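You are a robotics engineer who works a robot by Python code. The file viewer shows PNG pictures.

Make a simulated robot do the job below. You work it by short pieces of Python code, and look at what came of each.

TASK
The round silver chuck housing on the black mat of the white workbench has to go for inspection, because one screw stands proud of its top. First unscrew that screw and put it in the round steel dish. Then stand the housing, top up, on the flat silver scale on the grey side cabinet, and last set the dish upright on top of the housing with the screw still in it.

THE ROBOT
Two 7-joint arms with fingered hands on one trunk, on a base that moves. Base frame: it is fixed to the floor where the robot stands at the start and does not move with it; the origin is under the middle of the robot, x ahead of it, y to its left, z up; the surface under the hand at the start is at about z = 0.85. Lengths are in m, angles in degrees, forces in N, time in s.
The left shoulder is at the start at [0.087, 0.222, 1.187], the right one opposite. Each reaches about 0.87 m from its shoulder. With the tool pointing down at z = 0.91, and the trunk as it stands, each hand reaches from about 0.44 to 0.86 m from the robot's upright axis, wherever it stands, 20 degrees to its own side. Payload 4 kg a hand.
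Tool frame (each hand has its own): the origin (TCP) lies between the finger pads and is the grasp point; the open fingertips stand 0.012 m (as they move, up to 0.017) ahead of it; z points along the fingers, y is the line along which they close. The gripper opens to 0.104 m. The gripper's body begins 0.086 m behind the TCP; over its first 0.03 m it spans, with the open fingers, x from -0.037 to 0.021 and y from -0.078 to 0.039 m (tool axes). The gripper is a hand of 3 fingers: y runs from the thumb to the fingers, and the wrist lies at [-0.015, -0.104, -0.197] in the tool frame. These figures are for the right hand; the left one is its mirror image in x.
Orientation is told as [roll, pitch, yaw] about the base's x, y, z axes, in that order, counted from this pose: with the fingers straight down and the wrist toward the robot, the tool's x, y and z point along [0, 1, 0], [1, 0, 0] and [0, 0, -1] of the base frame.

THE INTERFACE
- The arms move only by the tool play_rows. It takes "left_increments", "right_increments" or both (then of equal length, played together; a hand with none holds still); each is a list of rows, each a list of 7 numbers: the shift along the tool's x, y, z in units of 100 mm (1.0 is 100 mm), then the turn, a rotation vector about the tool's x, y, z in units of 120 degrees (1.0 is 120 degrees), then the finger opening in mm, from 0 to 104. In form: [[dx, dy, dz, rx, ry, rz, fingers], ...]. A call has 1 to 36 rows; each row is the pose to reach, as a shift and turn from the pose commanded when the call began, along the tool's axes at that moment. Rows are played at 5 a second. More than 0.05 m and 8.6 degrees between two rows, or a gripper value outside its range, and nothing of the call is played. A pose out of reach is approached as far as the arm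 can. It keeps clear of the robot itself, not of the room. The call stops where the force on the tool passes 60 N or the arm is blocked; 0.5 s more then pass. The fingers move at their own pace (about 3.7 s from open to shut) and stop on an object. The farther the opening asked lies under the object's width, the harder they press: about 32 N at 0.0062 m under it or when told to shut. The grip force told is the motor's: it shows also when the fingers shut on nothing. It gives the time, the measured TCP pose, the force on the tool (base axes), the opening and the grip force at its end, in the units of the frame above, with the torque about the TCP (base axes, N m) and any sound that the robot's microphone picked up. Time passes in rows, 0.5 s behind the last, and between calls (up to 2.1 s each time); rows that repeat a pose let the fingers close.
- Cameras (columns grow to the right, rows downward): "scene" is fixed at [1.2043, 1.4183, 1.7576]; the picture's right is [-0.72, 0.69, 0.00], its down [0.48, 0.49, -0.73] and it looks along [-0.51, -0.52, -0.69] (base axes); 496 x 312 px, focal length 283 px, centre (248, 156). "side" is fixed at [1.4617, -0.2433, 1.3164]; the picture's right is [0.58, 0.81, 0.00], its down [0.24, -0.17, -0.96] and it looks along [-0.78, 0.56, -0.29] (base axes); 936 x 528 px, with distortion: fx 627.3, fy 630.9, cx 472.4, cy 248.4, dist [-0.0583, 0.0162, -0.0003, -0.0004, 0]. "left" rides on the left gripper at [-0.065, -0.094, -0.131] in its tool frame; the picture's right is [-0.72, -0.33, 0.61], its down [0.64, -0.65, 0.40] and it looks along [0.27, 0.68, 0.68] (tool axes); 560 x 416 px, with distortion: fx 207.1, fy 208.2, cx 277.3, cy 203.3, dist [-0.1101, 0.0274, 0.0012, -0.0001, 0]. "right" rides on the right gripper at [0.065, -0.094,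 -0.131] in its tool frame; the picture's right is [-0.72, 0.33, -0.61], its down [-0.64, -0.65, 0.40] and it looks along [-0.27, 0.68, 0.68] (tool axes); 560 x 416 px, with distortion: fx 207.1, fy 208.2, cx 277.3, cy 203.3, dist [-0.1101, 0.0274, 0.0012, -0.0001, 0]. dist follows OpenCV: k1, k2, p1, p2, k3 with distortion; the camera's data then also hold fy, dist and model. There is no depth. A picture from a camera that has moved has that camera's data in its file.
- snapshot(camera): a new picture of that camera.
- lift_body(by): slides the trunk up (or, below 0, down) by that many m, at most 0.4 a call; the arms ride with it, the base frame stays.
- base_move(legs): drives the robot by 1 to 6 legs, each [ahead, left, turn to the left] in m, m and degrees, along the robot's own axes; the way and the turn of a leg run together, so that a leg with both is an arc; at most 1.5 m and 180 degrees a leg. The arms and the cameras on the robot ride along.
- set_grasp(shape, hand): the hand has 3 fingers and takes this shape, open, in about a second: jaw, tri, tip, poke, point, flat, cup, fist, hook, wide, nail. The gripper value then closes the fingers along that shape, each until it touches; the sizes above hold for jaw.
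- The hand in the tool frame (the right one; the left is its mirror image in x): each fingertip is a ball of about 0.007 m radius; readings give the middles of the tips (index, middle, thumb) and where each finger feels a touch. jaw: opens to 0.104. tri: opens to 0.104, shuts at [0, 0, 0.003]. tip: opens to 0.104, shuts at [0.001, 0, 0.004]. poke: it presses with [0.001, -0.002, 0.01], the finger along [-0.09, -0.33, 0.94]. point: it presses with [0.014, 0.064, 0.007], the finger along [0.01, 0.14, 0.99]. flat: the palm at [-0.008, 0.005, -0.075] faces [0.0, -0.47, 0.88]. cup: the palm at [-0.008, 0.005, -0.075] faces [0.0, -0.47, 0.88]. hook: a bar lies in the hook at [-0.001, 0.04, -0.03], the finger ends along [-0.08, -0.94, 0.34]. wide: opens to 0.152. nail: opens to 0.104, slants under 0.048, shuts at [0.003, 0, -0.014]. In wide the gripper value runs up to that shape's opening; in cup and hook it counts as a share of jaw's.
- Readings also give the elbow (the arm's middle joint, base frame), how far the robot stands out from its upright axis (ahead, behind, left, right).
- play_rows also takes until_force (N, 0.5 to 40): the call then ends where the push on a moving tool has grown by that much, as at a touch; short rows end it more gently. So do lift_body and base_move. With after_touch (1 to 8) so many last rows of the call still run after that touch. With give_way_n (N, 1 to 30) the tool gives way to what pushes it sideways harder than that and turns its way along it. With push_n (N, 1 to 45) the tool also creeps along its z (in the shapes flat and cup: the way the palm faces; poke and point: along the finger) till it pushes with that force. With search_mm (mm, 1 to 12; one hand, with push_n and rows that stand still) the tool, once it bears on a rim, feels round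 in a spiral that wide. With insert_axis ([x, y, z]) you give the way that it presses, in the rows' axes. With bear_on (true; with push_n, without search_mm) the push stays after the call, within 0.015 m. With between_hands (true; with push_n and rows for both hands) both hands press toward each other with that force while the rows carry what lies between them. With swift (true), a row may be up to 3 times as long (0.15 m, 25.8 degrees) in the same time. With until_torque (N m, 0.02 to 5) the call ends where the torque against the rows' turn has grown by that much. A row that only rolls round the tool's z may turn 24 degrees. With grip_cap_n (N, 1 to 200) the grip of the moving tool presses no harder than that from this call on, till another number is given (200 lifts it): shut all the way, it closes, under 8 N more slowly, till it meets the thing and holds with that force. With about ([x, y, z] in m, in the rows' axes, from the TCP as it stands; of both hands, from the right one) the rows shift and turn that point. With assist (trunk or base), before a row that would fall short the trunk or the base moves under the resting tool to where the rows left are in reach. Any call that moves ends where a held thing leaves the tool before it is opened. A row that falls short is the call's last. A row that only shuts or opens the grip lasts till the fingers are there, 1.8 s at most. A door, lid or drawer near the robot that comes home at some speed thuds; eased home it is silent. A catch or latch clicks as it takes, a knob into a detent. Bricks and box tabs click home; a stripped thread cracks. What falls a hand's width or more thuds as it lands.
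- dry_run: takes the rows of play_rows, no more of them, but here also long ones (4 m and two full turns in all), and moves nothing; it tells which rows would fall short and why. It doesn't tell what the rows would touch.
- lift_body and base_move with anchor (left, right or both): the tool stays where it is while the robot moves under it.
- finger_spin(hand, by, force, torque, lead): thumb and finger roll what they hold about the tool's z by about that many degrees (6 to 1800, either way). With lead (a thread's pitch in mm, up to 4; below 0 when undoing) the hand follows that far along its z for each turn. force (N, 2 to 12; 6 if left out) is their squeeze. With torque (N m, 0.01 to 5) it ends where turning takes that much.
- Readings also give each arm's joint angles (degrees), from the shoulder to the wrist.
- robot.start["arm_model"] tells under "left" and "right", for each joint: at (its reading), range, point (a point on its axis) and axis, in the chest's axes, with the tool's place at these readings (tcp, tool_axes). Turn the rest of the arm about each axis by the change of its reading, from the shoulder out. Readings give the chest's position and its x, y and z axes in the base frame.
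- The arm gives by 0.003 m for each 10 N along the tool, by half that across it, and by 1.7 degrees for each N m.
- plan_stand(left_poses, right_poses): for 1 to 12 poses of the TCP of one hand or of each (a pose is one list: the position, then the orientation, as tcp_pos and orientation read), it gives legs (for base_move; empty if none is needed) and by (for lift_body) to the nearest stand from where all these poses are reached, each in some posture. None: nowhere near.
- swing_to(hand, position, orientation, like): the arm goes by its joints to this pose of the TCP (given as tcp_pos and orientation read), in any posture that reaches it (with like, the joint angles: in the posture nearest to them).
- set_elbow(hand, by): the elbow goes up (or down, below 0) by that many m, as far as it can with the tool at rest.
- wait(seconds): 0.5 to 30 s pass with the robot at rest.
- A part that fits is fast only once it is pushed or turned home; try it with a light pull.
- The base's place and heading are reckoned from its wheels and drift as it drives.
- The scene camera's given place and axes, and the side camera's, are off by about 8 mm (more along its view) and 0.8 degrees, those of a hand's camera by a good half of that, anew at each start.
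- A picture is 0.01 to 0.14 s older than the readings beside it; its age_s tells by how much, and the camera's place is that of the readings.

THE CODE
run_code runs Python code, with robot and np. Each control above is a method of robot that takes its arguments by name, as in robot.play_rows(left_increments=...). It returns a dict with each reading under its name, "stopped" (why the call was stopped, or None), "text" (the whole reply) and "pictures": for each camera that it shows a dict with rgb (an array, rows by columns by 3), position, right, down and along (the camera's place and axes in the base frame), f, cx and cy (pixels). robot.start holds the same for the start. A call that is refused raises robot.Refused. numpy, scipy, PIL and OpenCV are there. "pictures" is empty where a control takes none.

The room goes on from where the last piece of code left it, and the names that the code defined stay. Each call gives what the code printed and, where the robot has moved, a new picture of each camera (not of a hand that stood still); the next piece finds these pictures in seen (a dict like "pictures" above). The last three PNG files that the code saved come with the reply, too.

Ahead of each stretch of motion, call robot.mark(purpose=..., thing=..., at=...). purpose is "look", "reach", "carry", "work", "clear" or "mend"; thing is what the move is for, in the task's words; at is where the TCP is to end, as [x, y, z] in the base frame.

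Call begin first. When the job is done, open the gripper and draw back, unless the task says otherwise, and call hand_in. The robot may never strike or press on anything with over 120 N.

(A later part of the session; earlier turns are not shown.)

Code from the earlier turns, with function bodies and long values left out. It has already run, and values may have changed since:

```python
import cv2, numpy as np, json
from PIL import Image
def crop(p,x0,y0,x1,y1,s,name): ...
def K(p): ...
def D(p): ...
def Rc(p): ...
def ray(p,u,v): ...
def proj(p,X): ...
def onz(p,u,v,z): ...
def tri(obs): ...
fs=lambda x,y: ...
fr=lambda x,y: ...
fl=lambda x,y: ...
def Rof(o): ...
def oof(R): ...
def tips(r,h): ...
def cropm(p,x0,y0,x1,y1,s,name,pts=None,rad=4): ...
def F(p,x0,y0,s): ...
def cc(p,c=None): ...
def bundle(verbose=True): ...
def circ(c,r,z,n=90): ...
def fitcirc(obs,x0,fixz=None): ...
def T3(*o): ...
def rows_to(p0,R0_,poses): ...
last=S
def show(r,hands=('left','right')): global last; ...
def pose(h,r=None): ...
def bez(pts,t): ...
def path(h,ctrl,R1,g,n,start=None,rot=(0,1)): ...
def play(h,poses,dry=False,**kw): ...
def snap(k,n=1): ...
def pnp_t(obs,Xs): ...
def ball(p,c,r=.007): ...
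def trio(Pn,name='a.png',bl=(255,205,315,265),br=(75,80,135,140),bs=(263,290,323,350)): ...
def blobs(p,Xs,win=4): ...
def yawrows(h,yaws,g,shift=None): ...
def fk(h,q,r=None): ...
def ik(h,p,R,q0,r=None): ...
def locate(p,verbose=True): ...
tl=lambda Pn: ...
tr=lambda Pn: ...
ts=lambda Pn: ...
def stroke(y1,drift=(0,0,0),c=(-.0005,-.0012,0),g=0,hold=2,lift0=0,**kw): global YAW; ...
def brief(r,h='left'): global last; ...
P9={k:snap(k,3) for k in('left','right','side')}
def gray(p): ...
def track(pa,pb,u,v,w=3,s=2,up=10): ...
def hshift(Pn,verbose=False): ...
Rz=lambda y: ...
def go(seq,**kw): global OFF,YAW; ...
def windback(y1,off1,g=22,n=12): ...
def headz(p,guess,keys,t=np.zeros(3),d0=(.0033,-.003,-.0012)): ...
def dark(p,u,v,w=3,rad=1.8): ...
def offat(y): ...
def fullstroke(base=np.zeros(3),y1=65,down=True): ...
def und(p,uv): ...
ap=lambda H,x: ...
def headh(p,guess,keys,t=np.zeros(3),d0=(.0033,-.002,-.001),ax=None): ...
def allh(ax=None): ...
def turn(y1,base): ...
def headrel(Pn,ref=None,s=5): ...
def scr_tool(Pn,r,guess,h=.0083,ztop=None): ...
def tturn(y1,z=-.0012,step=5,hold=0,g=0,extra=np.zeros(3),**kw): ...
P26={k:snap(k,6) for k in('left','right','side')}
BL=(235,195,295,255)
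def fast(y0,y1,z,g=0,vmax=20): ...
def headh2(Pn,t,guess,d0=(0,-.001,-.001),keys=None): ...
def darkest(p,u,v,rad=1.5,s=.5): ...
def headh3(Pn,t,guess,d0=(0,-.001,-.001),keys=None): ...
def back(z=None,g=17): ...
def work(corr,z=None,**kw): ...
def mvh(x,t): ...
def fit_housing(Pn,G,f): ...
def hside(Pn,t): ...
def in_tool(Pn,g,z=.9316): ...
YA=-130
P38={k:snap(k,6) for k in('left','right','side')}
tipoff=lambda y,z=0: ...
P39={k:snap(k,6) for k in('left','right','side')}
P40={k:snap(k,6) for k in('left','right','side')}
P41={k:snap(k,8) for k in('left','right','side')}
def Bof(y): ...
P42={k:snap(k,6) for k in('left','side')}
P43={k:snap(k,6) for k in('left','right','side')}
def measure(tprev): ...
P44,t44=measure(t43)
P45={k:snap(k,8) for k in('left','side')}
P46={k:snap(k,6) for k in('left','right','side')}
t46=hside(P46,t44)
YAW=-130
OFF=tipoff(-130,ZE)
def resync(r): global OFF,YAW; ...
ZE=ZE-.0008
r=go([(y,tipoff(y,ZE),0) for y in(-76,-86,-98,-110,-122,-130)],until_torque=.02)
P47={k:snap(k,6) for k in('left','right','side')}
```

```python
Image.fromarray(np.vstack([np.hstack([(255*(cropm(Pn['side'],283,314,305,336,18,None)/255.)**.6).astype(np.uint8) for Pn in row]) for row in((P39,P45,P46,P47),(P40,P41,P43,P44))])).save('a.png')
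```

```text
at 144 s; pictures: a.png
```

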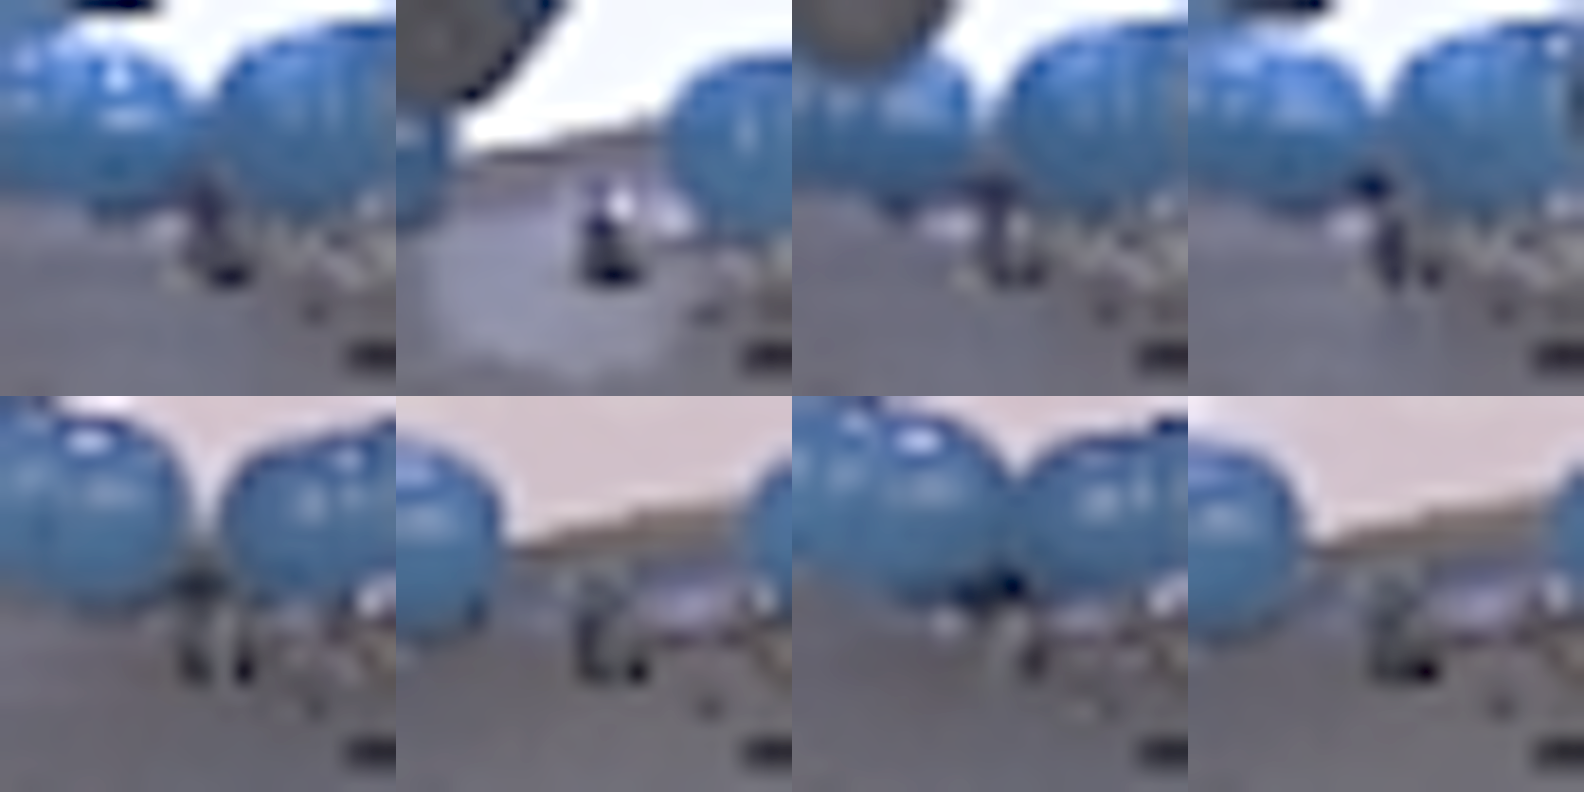

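```python
o_=tipoff(-130,ZE)+Rz(-130)@np.array([-.0012,0,0])
r=go([(-130,o_+[0,0,.004],0)]*2)
print('  tool force',Rz(YAW).T@np.array(r['left_wrist_force']))
P48={k:snap(k,6) for k in('left','right','side')}; trio(P48,bl=BL)
```

```text
t 144.5 stopped None 
  tcp_pos: [0.5807, 0.0414, 0.9223] 
  orientation: [0.1, -0.2, -130.2] 
  wrist_force: [2.4, -2.4, -3.3] 
  mean force: None 
  moment: [0.06, 0.01, 0.02] 
  opening: 0.0011 
  gripper_force: 8.6 
  fingertips: [[-0.0054, 0.0044, -0.0141], [0.0072, -0.0015, -0.058], [-0.0026, -0.0112, -0.0158]] 
  touch: [[-0.003, -0.0007, -0.0088], None, [-0.0036, -0.0055, -0.0073]]
  tool force [3.3812 0.2958 3.3   ]
at 144 s; pictures: scene, side, a.png
```

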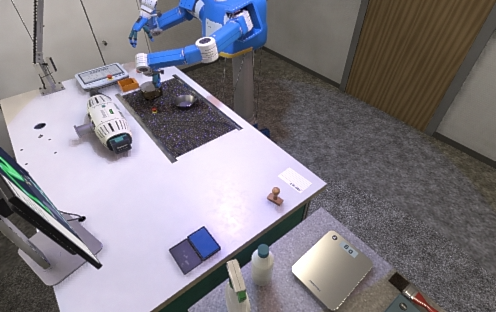

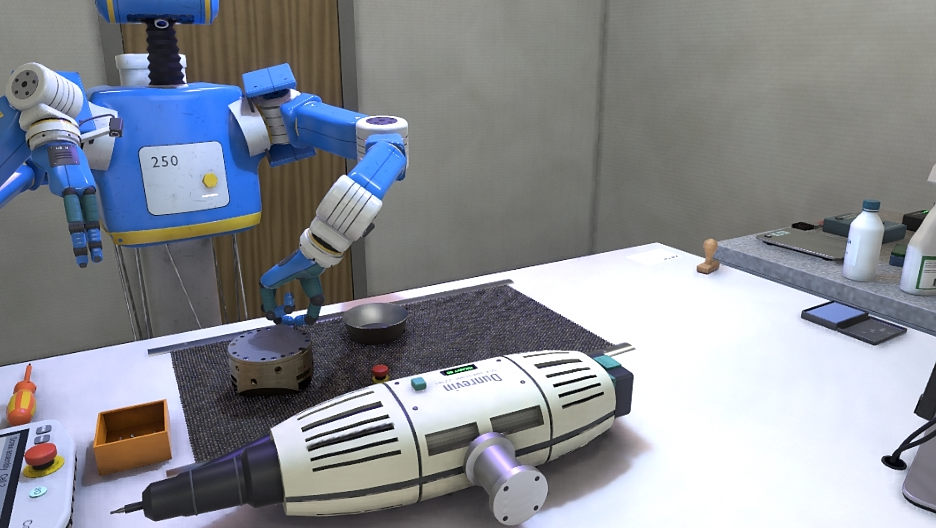

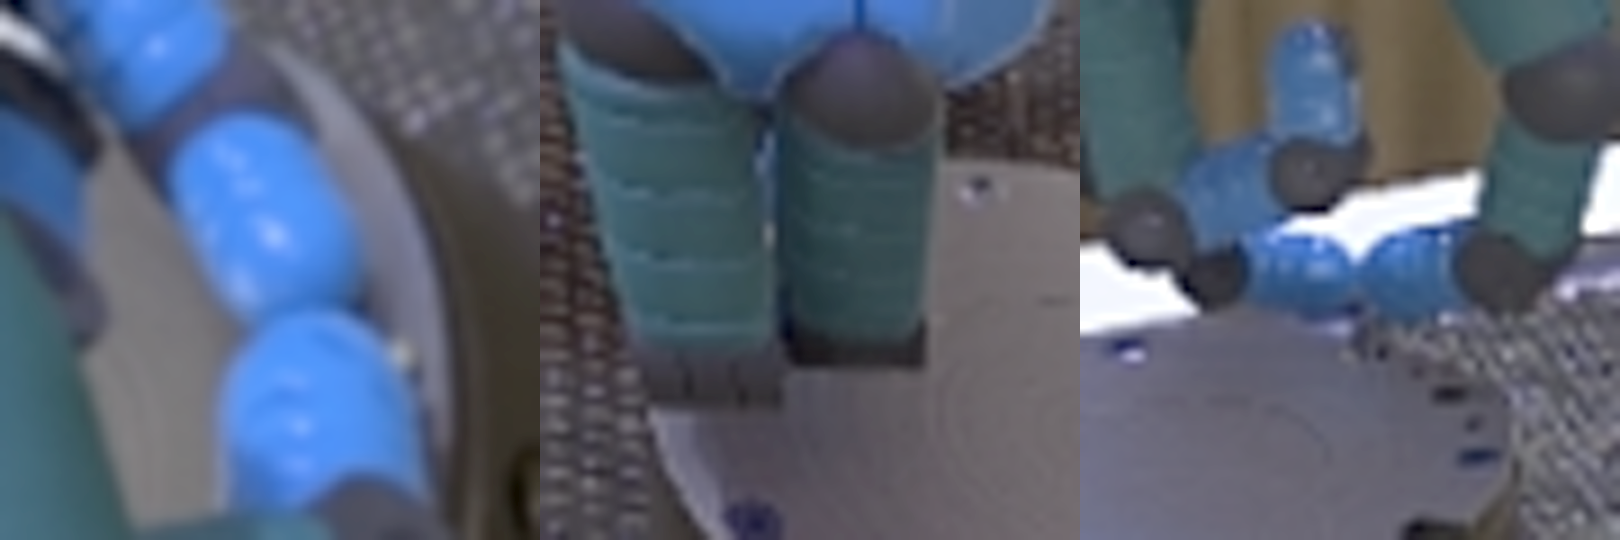

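```python
CP=np.array([-.0022,-.0028,0])
r=go([(-130,o_+[0,0,.002],17),(-130,tipoff(-130,ZE+.001),17),(-130,tipoff(-130,ZE),17)])
P49={k:snap(k,8) for k in('left','right','side')}; trio(P49,bl=BL); in_tool(P49,(270,232.5))
```

```text
t 145.5 stopped None 
  tcp_pos: [0.5823, 0.0416, 0.9214] 
  orientation: [0.1, -0.2, -130.0] 
  wrist_force: [-0.6, 0.2, -0.6] 
  mean force: None 
  moment: [-0.02, 0.0, -0.02] 
  opening: 0.0172 
  gripper_force: 0.0 
  fingertips: [[-0.0028, 0.0161, -0.0135], [0.0082, -0.0041, -0.0498], [-0.0031, -0.0161, -0.0148]] 
  touch: None
[268.875 233.625] screw in tool [-0.0025 -0.0005 -0.0102] B0 [-0.009   0.0008 -0.0163]
at 146 s; pictures: scene, left, side, a.png
```

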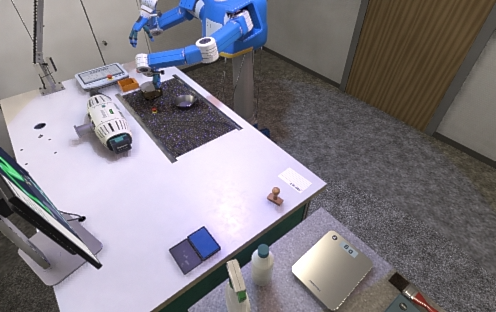

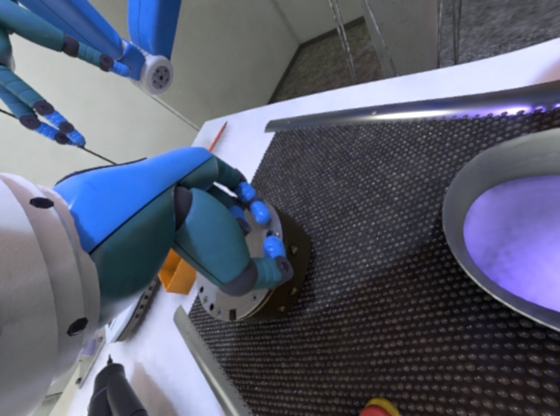

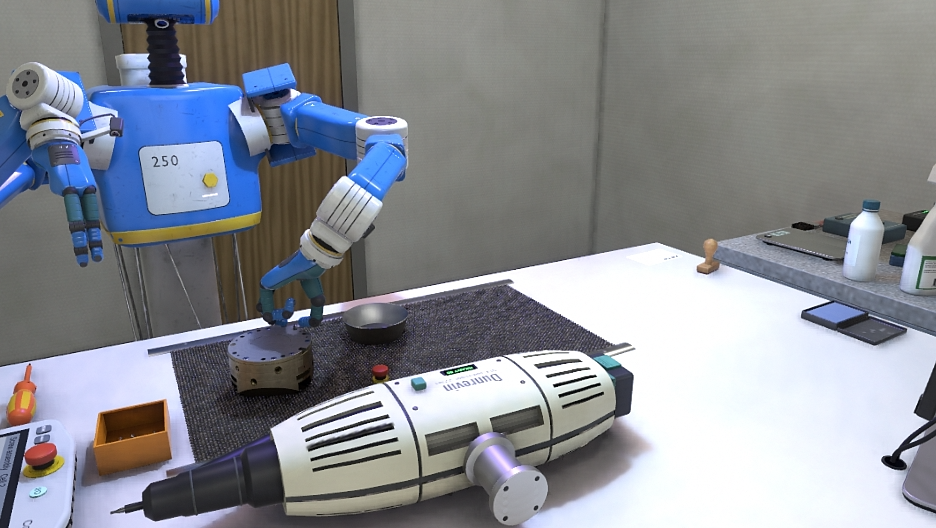

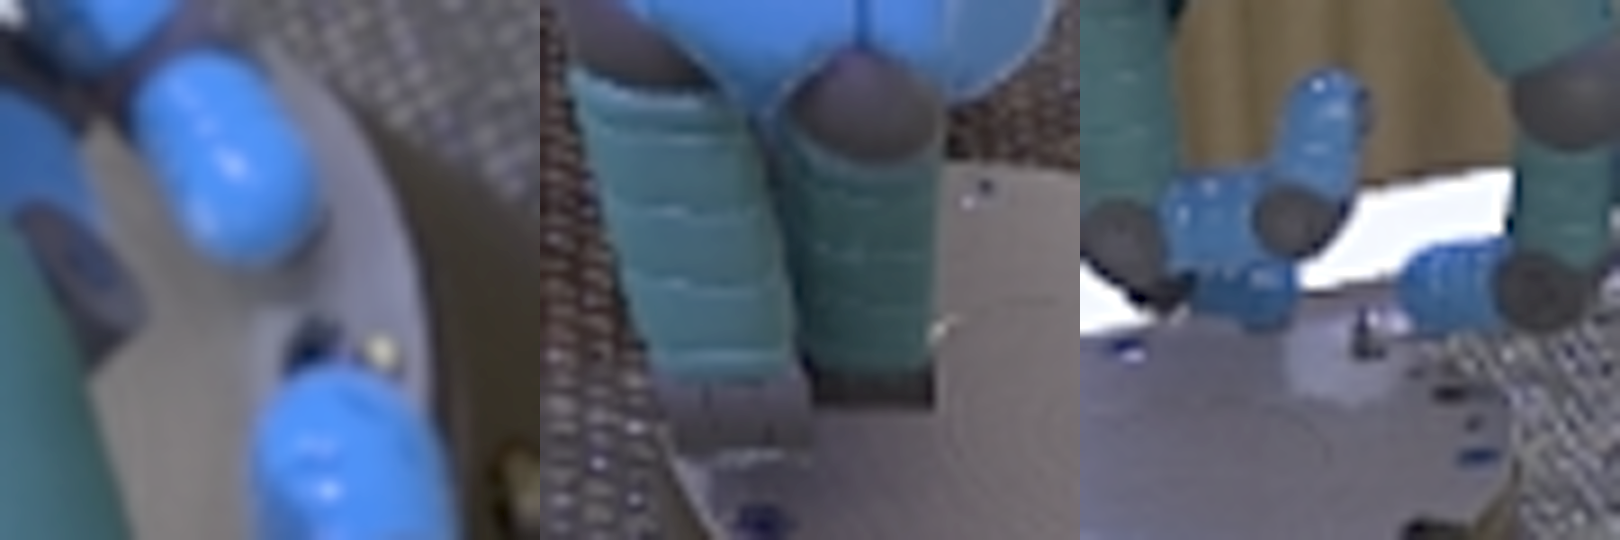

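```python
r=go([(-130,tipoff(-130,ZE),0)]*2+fast(-130,-30,ZE,vmax=22),grip_cap_n=25); resync(r)
print('  tool force',Rz(YAW).T@np.array(r['left_wrist_force']))
P50={k:snap(k,6) for k in('left','right','side')}; trio(P50,bl=BL); t50=hside(P50,t46)
```

```text
t 149.0 stopped None 
  tcp_pos: [0.5856, 0.0435, 0.9219] 
  orientation: [-0.5, -0.2, -30.2] 
  wrist_force: [-2.2, 1.0, 3.6] 
  mean force: None 
  moment: [0.01, 0.07, -0.03] 
  opening: 0.0006 
  gripper_force: 25.1 
  fingertips: [[-0.0045, 0.0051, -0.0137], [0.0083, -0.0031, -0.0577], [-0.0031, -0.0111, -0.0152]] 
  touch: [[-0.0016, 0.0004, -0.0082], None, [-0.0008, -0.006, -0.009]]
  tool force [-0.234  -2.4053 -3.6   ]
side [-0.0014  0.0061  0.0677] 3.881050009761628 [-0.2  0.1  0.  -0.   0.1  0.  -0.1 -0.   0.1 -0.  -0. ]
at 149 s; pictures: scene, left, side, a.png
```

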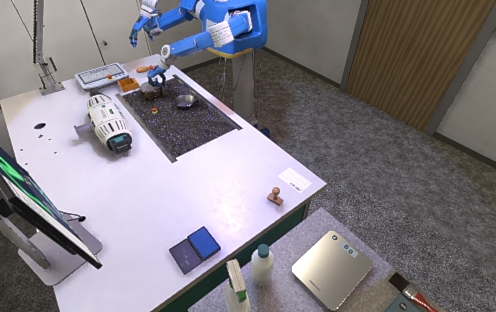

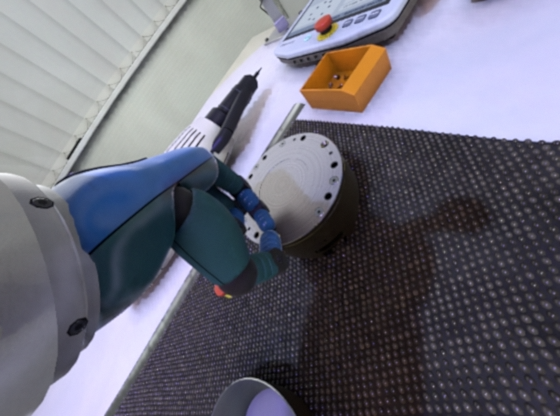

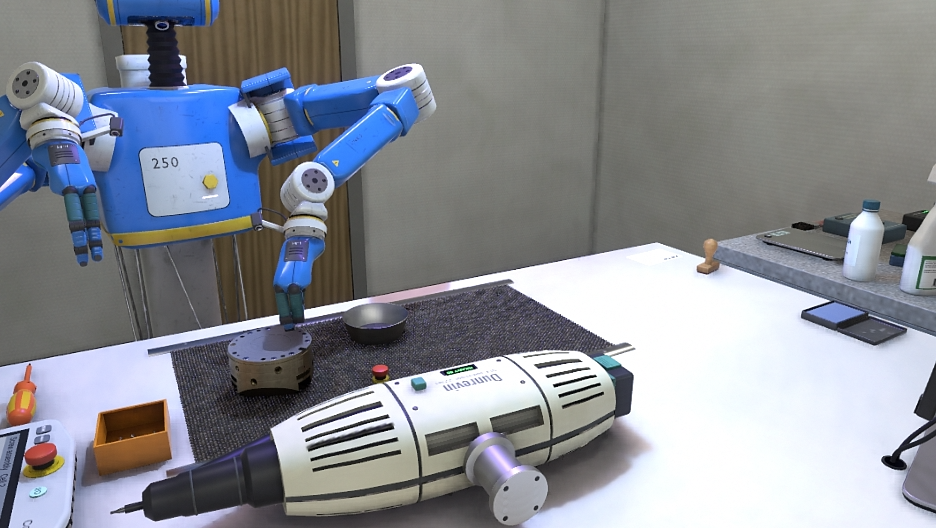

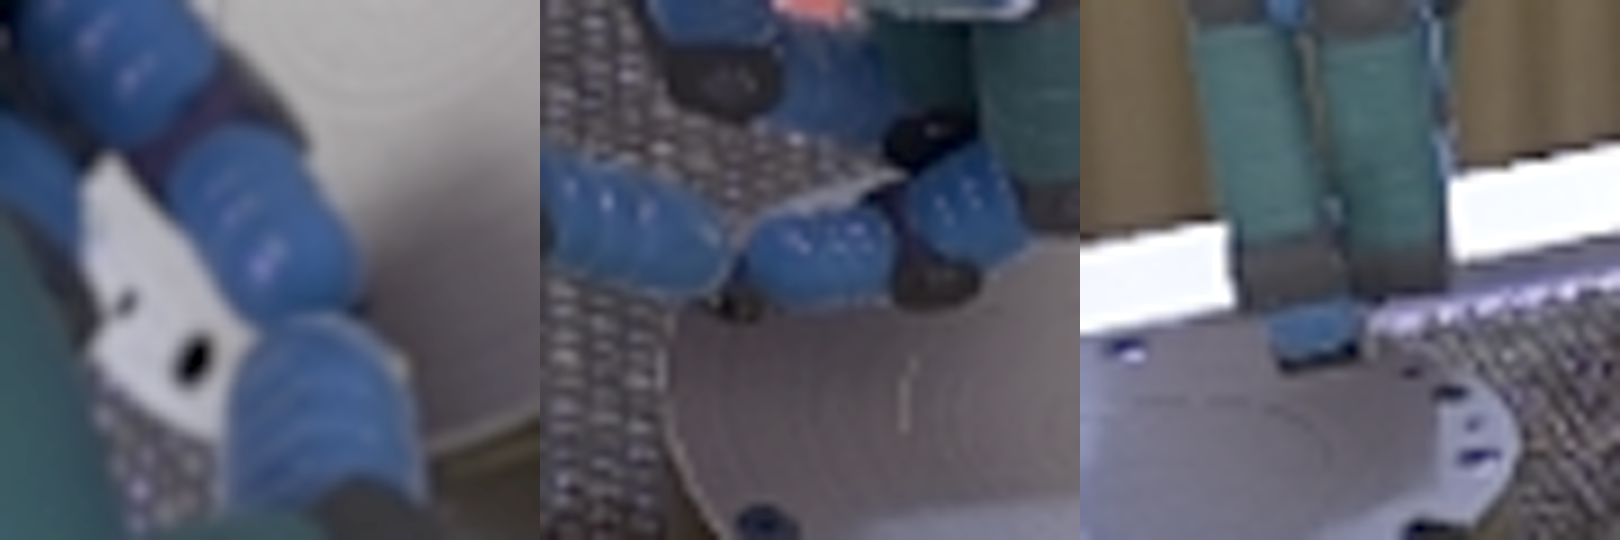

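```python
r=go(fast(-30,80,ZE,vmax=22)); resync(r)
print('  tool force',Rz(YAW).T@np.array(r['left_wrist_force']))
P51={k:snap(k,6) for k in('left','right','side')}; trio(P51,bl=BL); t51=hside(P51,t50)
```

```text
t 151.0 stopped None 
  tcp_pos: [0.5803, 0.0482, 0.9233] 
  orientation: [-0.2, 0.2, 80.5] 
  wrist_force: [1.3, -2.7, 3.7] 
  mean force: None 
  moment: [0.0, -0.01, 0.01] 
  opening: 0.0 
  gripper_force: 25.3 
  fingertips: [[-0.0045, 0.0051, -0.0137], [0.0083, -0.0031, -0.0577], [-0.0031, -0.0111, -0.0152]] 
  touch: [[-0.0017, 0.0003, -0.0084], None, [-0.0016, -0.0062, -0.008]]
  tool force [-1.7491 -2.4332 -3.7   ]
side [-0.0013  0.006   0.0682] 3.9054281265766577 [ 0.  -0.  -0.  -0.  -0.   0.1 -0.  -0.   0.1 -0.   0. ]
at 151 s; pictures: scene, left, side, a.png
```

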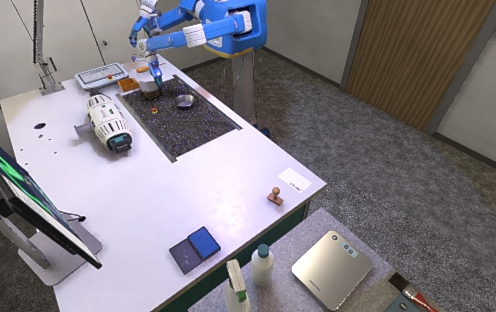

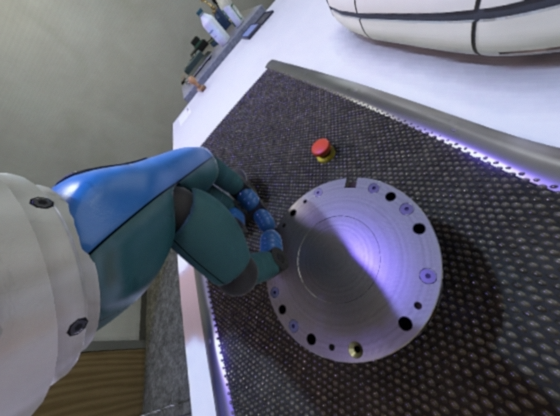

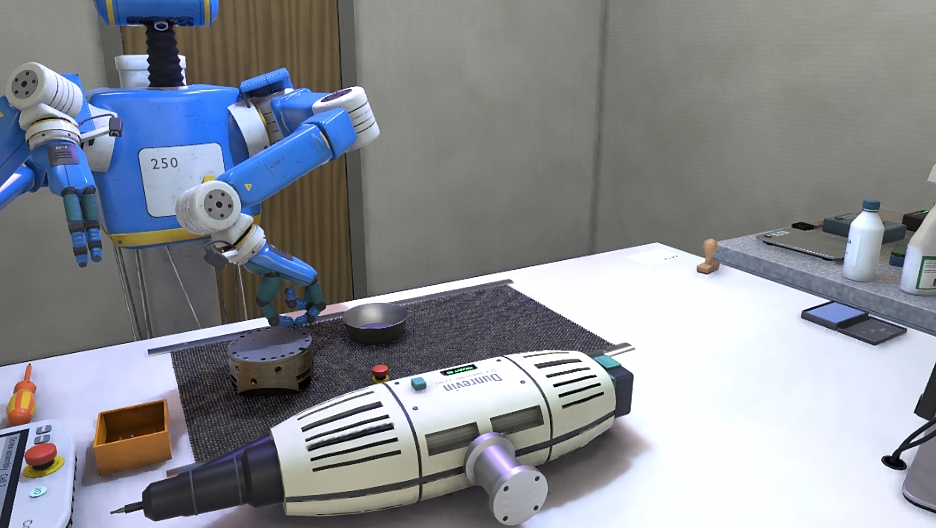

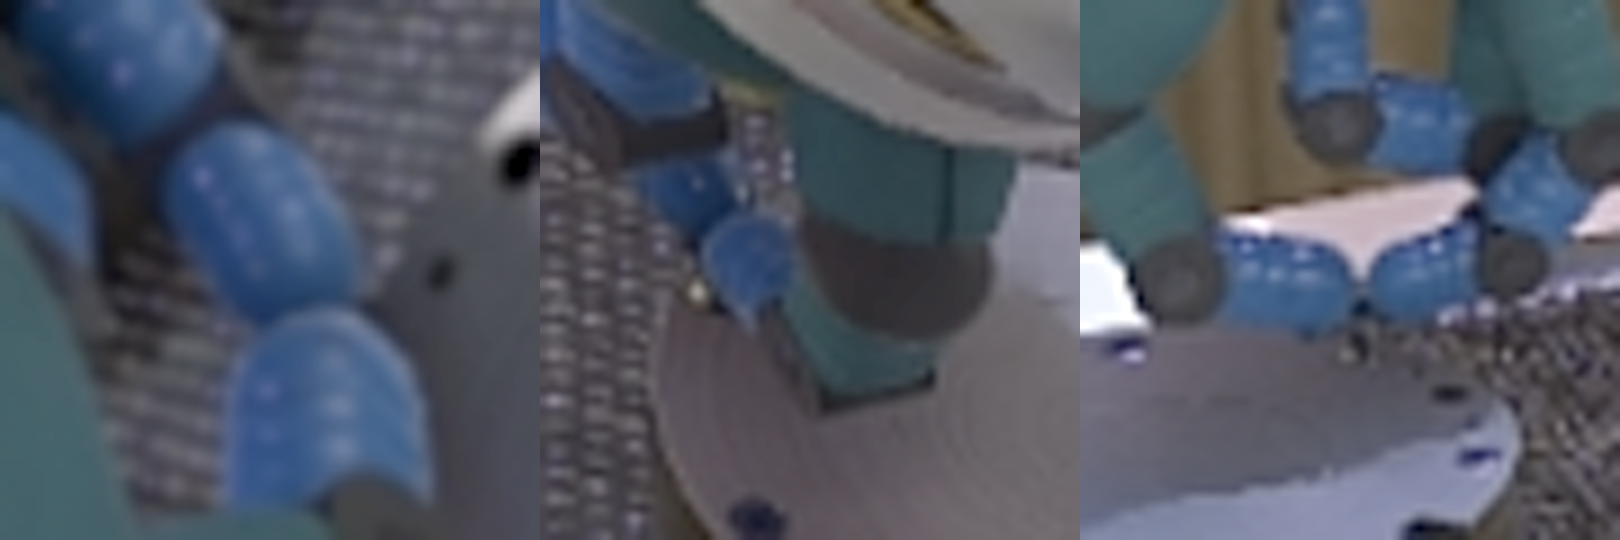

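```python
def pull(dz=.0045):
    f=np.array(last['left_wrist_force']); o=OFF+np.r_[f[:2]*.0004,dz]
    return go([(YAW,o,0)]*3)
r=pull()
P52={k:snap(k,6) for k in('left','right','side')}; trio(P52,bl=BL)
```

```text
t 152.0 stopped None 
  tcp_pos: [0.5801, 0.0459, 0.9259] 
  orientation: [0.0, 0.3, 80.1] 
  wrist_force: [0.1, -1.0, -0.9] 
  mean force: [0.68, 0.21, -0.38] 
  moment: [0.01, 0.01, 0.01] 
  opening: 0.0 
  gripper_force: 21.2 
  fingertips: [[-0.0047, 0.0023, -0.0145], [0.0083, -0.0031, -0.0577], [-0.0027, -0.0099, -0.0136]] 
  touch: [[-0.0027, -0.0041, -0.0096], None, [-0.003, -0.0081, -0.007]]
at 152 s; pictures: scene, side, a.png
```

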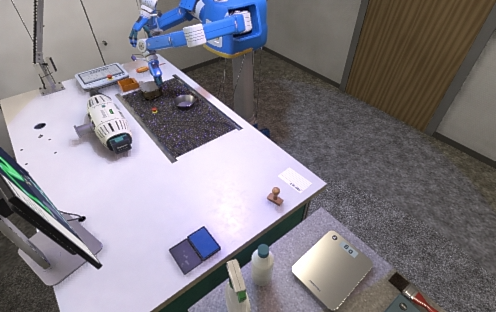

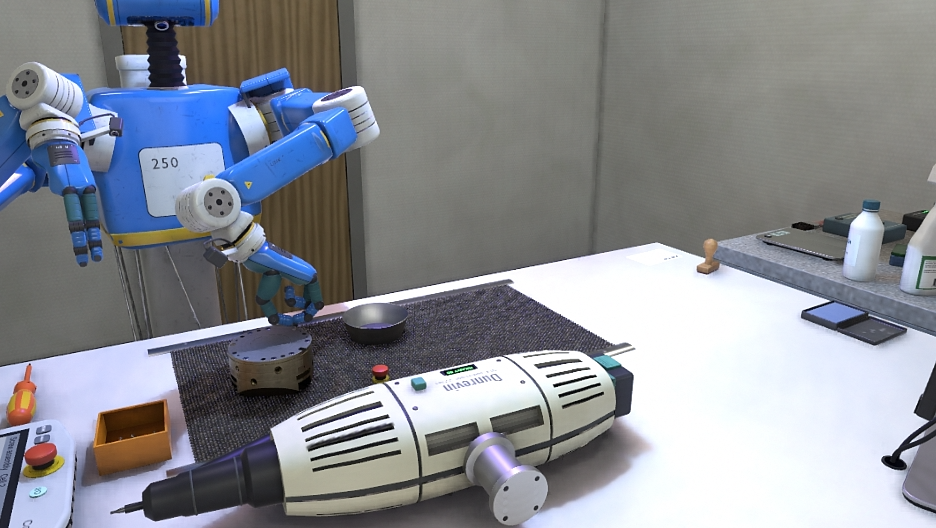

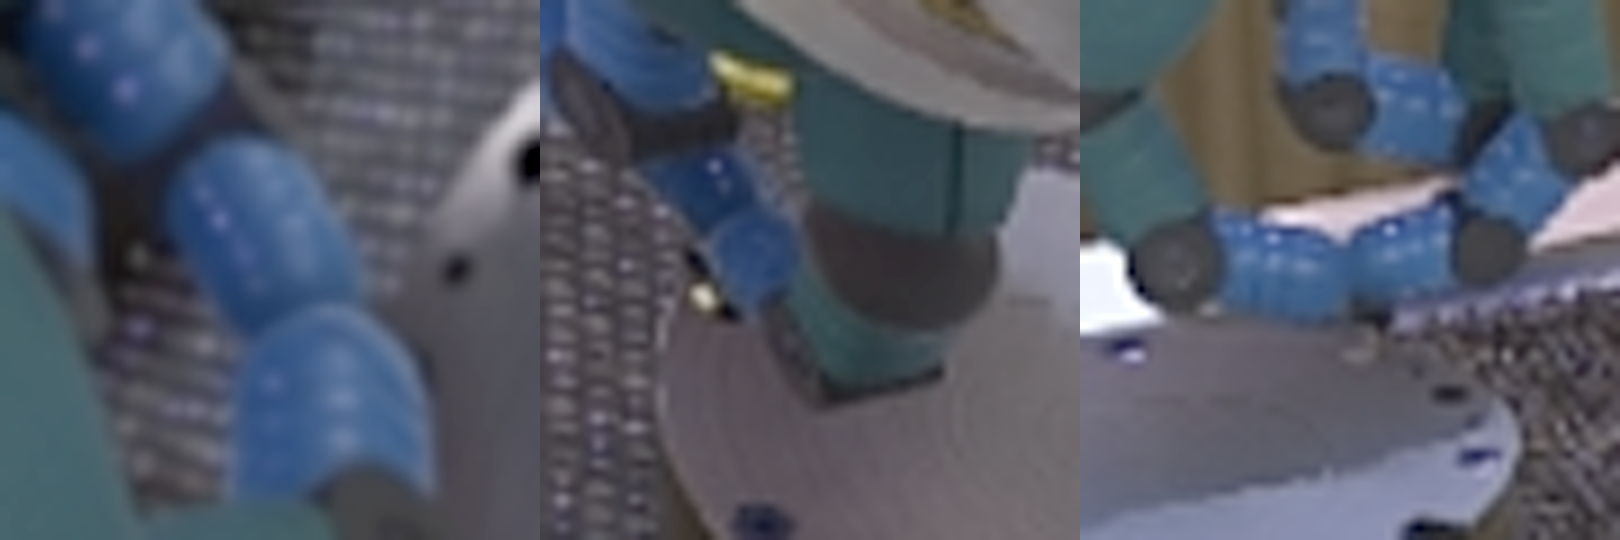

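```python
P52={k:snap(k,12) for k in('left','right','side','scene')}
g_=lambda im,e=.6:(255*(im/255.)**e).astype(np.uint8)
Image.fromarray(np.hstack([g_(cropm(Pn['side'],275,308,311,338,20,None)) for Pn in (P51,P52)])).save('a.png')
Image.fromarray(np.hstack([g_(cropm(Pn['right'],80,95,116,125,20,None)) for Pn in (P51,P52)])).save('b.png')
Image.fromarray(np.hstack([g_(cropm(Pn['left'],250,208,298,248,15,None),.5) for Pn in (P51,P52)])).save('c.png')
print(last['text'])
```

```text
time_s: 152.0
left_tcp_pos: [0.5801, 0.0459, 0.9259]
left_orientation: [0.0, 0.3, 80.1]
left_wrist_force: [0.1, -1.0, -0.9]
left_mean force: [0.68, 0.21, -0.38]
left_moment: [0.01, 0.01, 0.01]
left_opening: 0.0
left_gripper_force: 21.2
left_shape: nail
left_fingertips: [[-0.0047, 0.0023, -0.0145], [0.0083, -0.0031, -0.0577], [-0.0027, -0.0099, -0.0136]]
left_touch: [[-0.0027, -0.0041, -0.0096], -, [-0.003, -0.0081, -0.007]]
left_joint angles: [92.6, 24.6, -92.4, 78.4, 80.7, -104.4, 150.6]
left_elbow: [0.4111, 0.2283, 1.2192]
right_tcp_pos: [0.4933, -0.2062, 1.079]
right_orientation: [0.1, 0.1, -0.1]
right_wrist_force: [0.0, 0.8, -0.3]
right_mean force: [-0.12, -0.09, -0.12]
right_moment: [0.0, 0.02, -0.01]
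right_opening: 0.1035
right_gripper_force: 0.2
right_shape: jaw
right_fingertips: [[0.0066, 0.0577, 0.0028], [-0.0111, 0.0586, 0.0043], [-0.0003, -0.0592, 0.0022]]
right_joint angles: [42.1, 49.0, -10.4, 131.9, 51.6, -114.8, 50.4]
right_elbow: [0.2888, -0.4357, 1.062]
left joints allow a turn about the tool's z of: [120.0, -40.0]
trunk travel left (down, up): [-0.597, 0.343]
robot x, y, heading: [-0.0006, -0.001, 0.2]
stands out: [0.643, 0.304, 0.312, 0.513]
chest position: [0.0034, -0.0017, 1.1807]
chest axes: [[1.0, 0.0, -0.003], [0.0, 1.0, 0.0012], [0.003, -0.0012, 1.0]]
at 152 s; pictures: a.png, b.png, c.png
```

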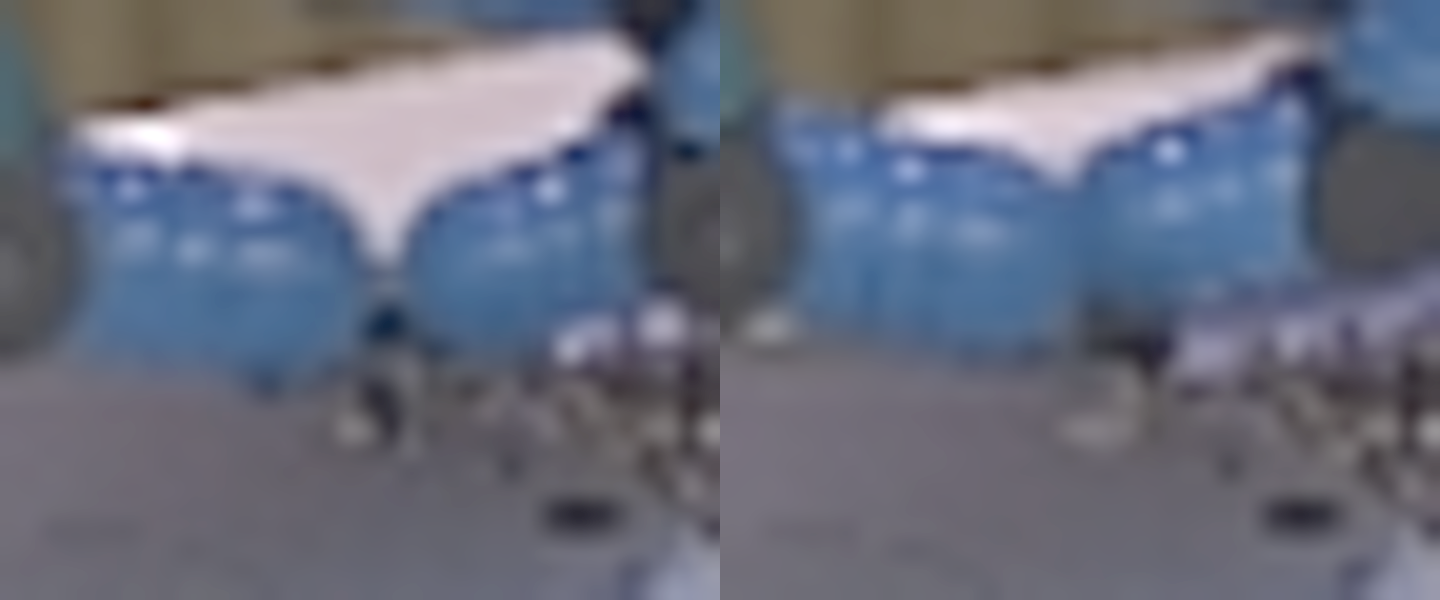

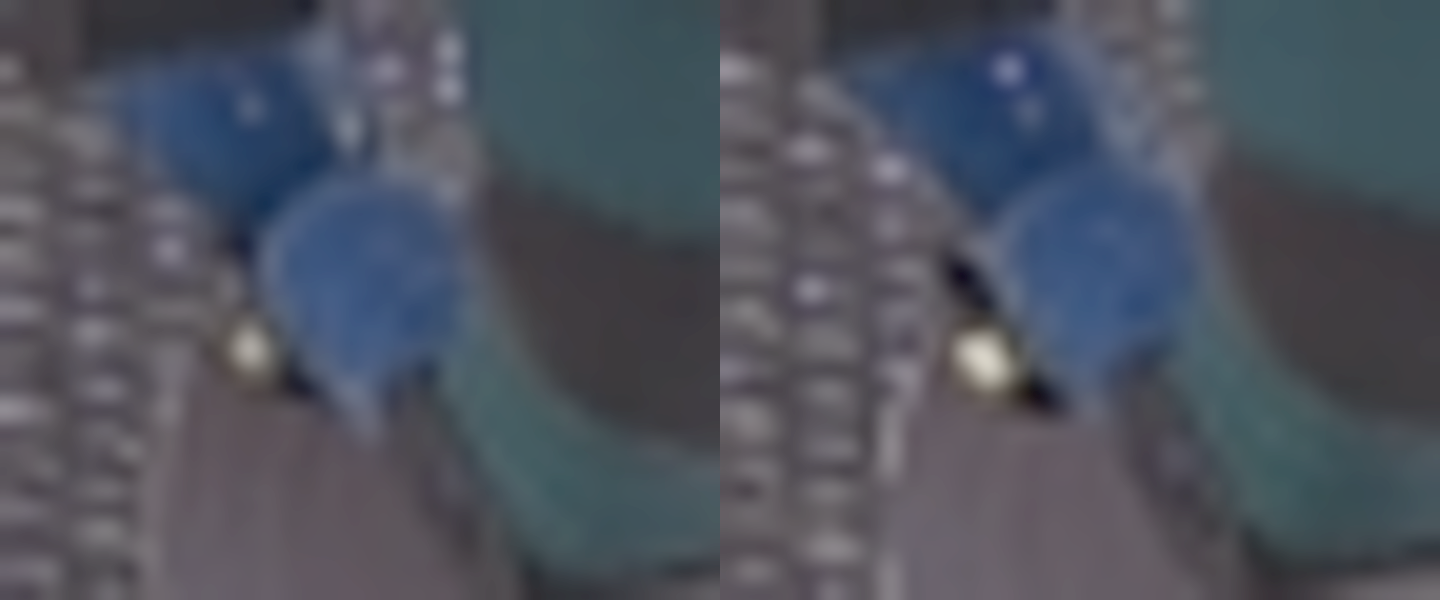

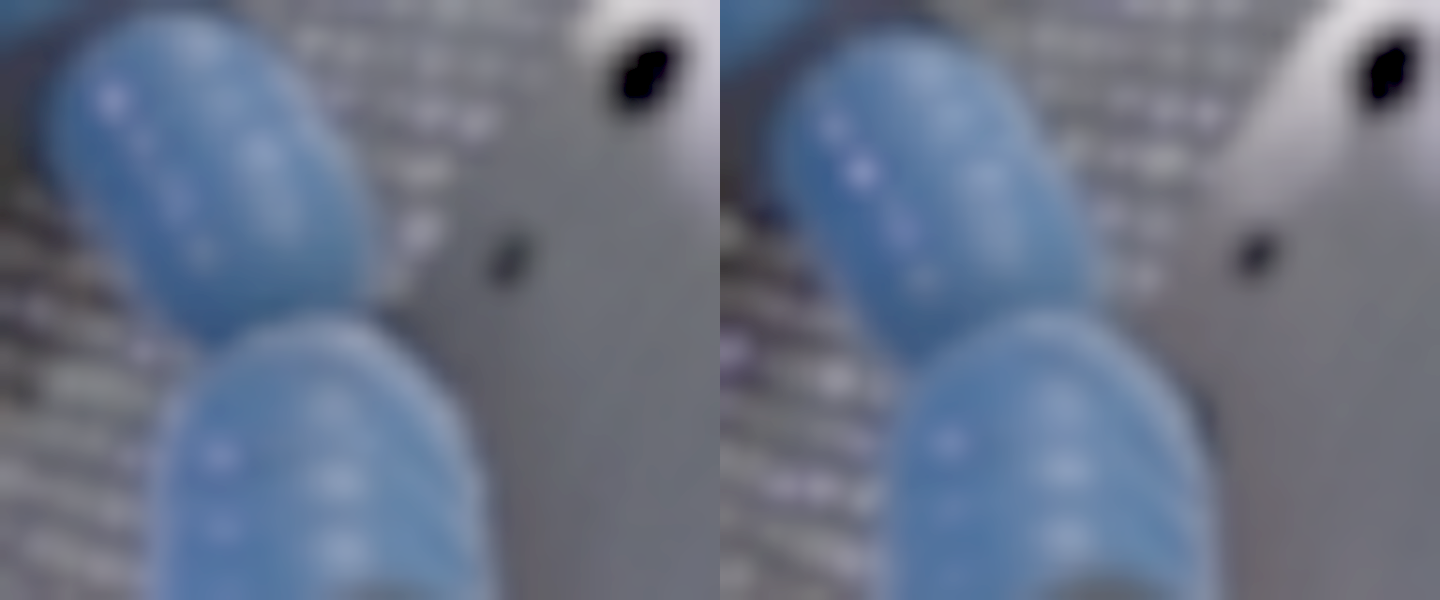

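```python
r=go([(YAW,OFF+[0,0,z],0) for z in(.002,.005,.009,.012)],grip_cap_n=6)
P53={k:snap(k,8) for k in('left','right','side')}; trio(P53,bl=BL,bs=(263,283,323,343))
```

```text
t 153.4 stopped None 
  tcp_pos: [0.5797, 0.0476, 0.9372] 
  orientation: [0.0, 0.2, 80.1] 
  wrist_force: [1.0, -0.5, -0.1] 
  mean force: None 
  moment: [-0.02, -0.01, 0.0] 
  opening: 0.0 
  gripper_force: 6.8 
  fingertips: [[-0.0053, 0.0011, -0.0157], [0.0084, -0.0019, -0.0579], [-0.0027, -0.0099, -0.0136]] 
  touch: [None, None, [-0.0029, -0.0069, -0.0095]]
at 153 s; pictures: scene, left, side, a.png
```

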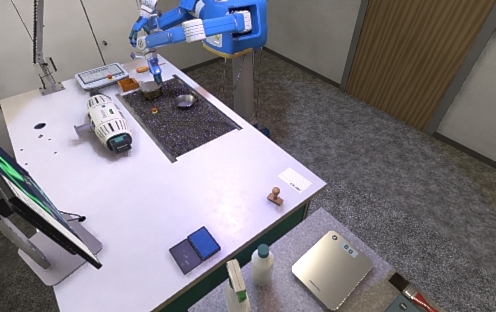

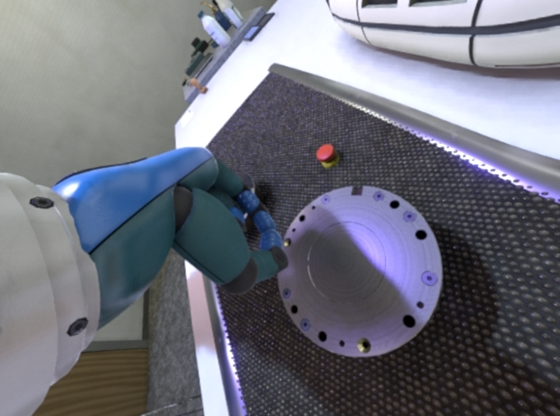

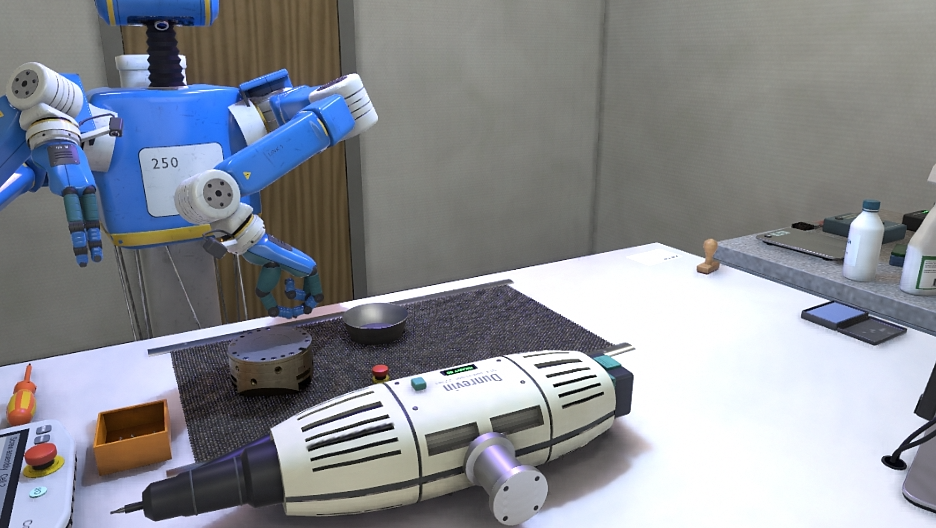

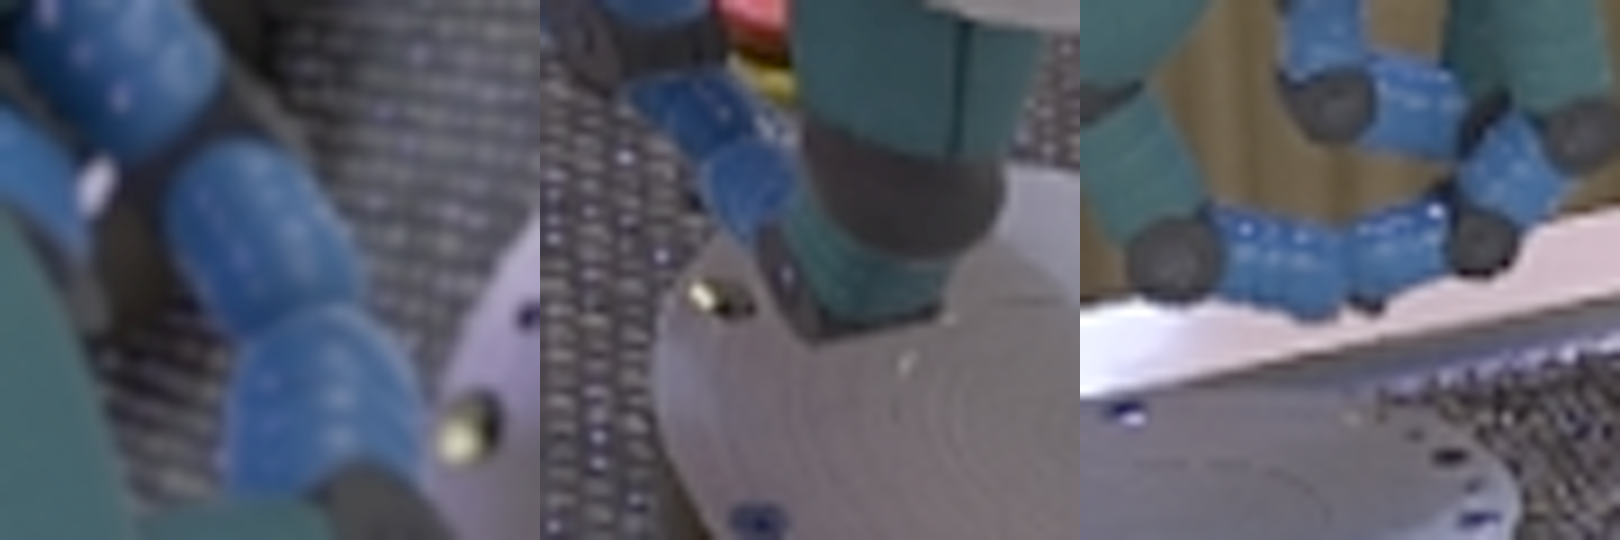

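```python
P53={k:snap(k,12) for k in('left','right','side','scene')}
Image.fromarray(np.hstack([g_(cropm(P53['side'],275,298,311,328,20,None),.8),g_(cropm(P53['right'],80,88,116,118,20,None))])).save('a.png')
def diff(pa,pb,align=False):
    a=pa['rgb'].astype(np.float32); b=pb['rgb'].astype(np.float32)
    if align:
        W=np.eye(3,dtype=np.float32); m=np.zeros(a.shape[:2],np.uint8); m[140:330,0:200]=1; m[0:140,0:70]=1
        _,W=cv2.findTransformECC(gray(pb),gray(pa),W,cv2.MOTION_HOMOGRAPHY,(3,100,1e-6),m,3); a=cv2.warpPerspective(a,W,a.shape[1::-1],flags=cv2.INTER_CUBIC|cv2.WARP_INVERSE_MAP)
    d=b-a; d-=cv2.GaussianBlur(d,(0,0),6); return np.clip(128+d*5,0,255).astype(np.uint8)
Image.fromarray(cv2.resize(diff(P51['side'],P53['side'])[230:,0:700],None,fx=2.2,fy=2.2)).save('b.png')
Image.fromarray(cv2.resize(diff(P51['right'],P53['right'],True)[:,0:340],None,fx=2.5,fy=2.5)).save('c.png')
```

```text
at 153 s; pictures: a.png, b.png, c.png
```

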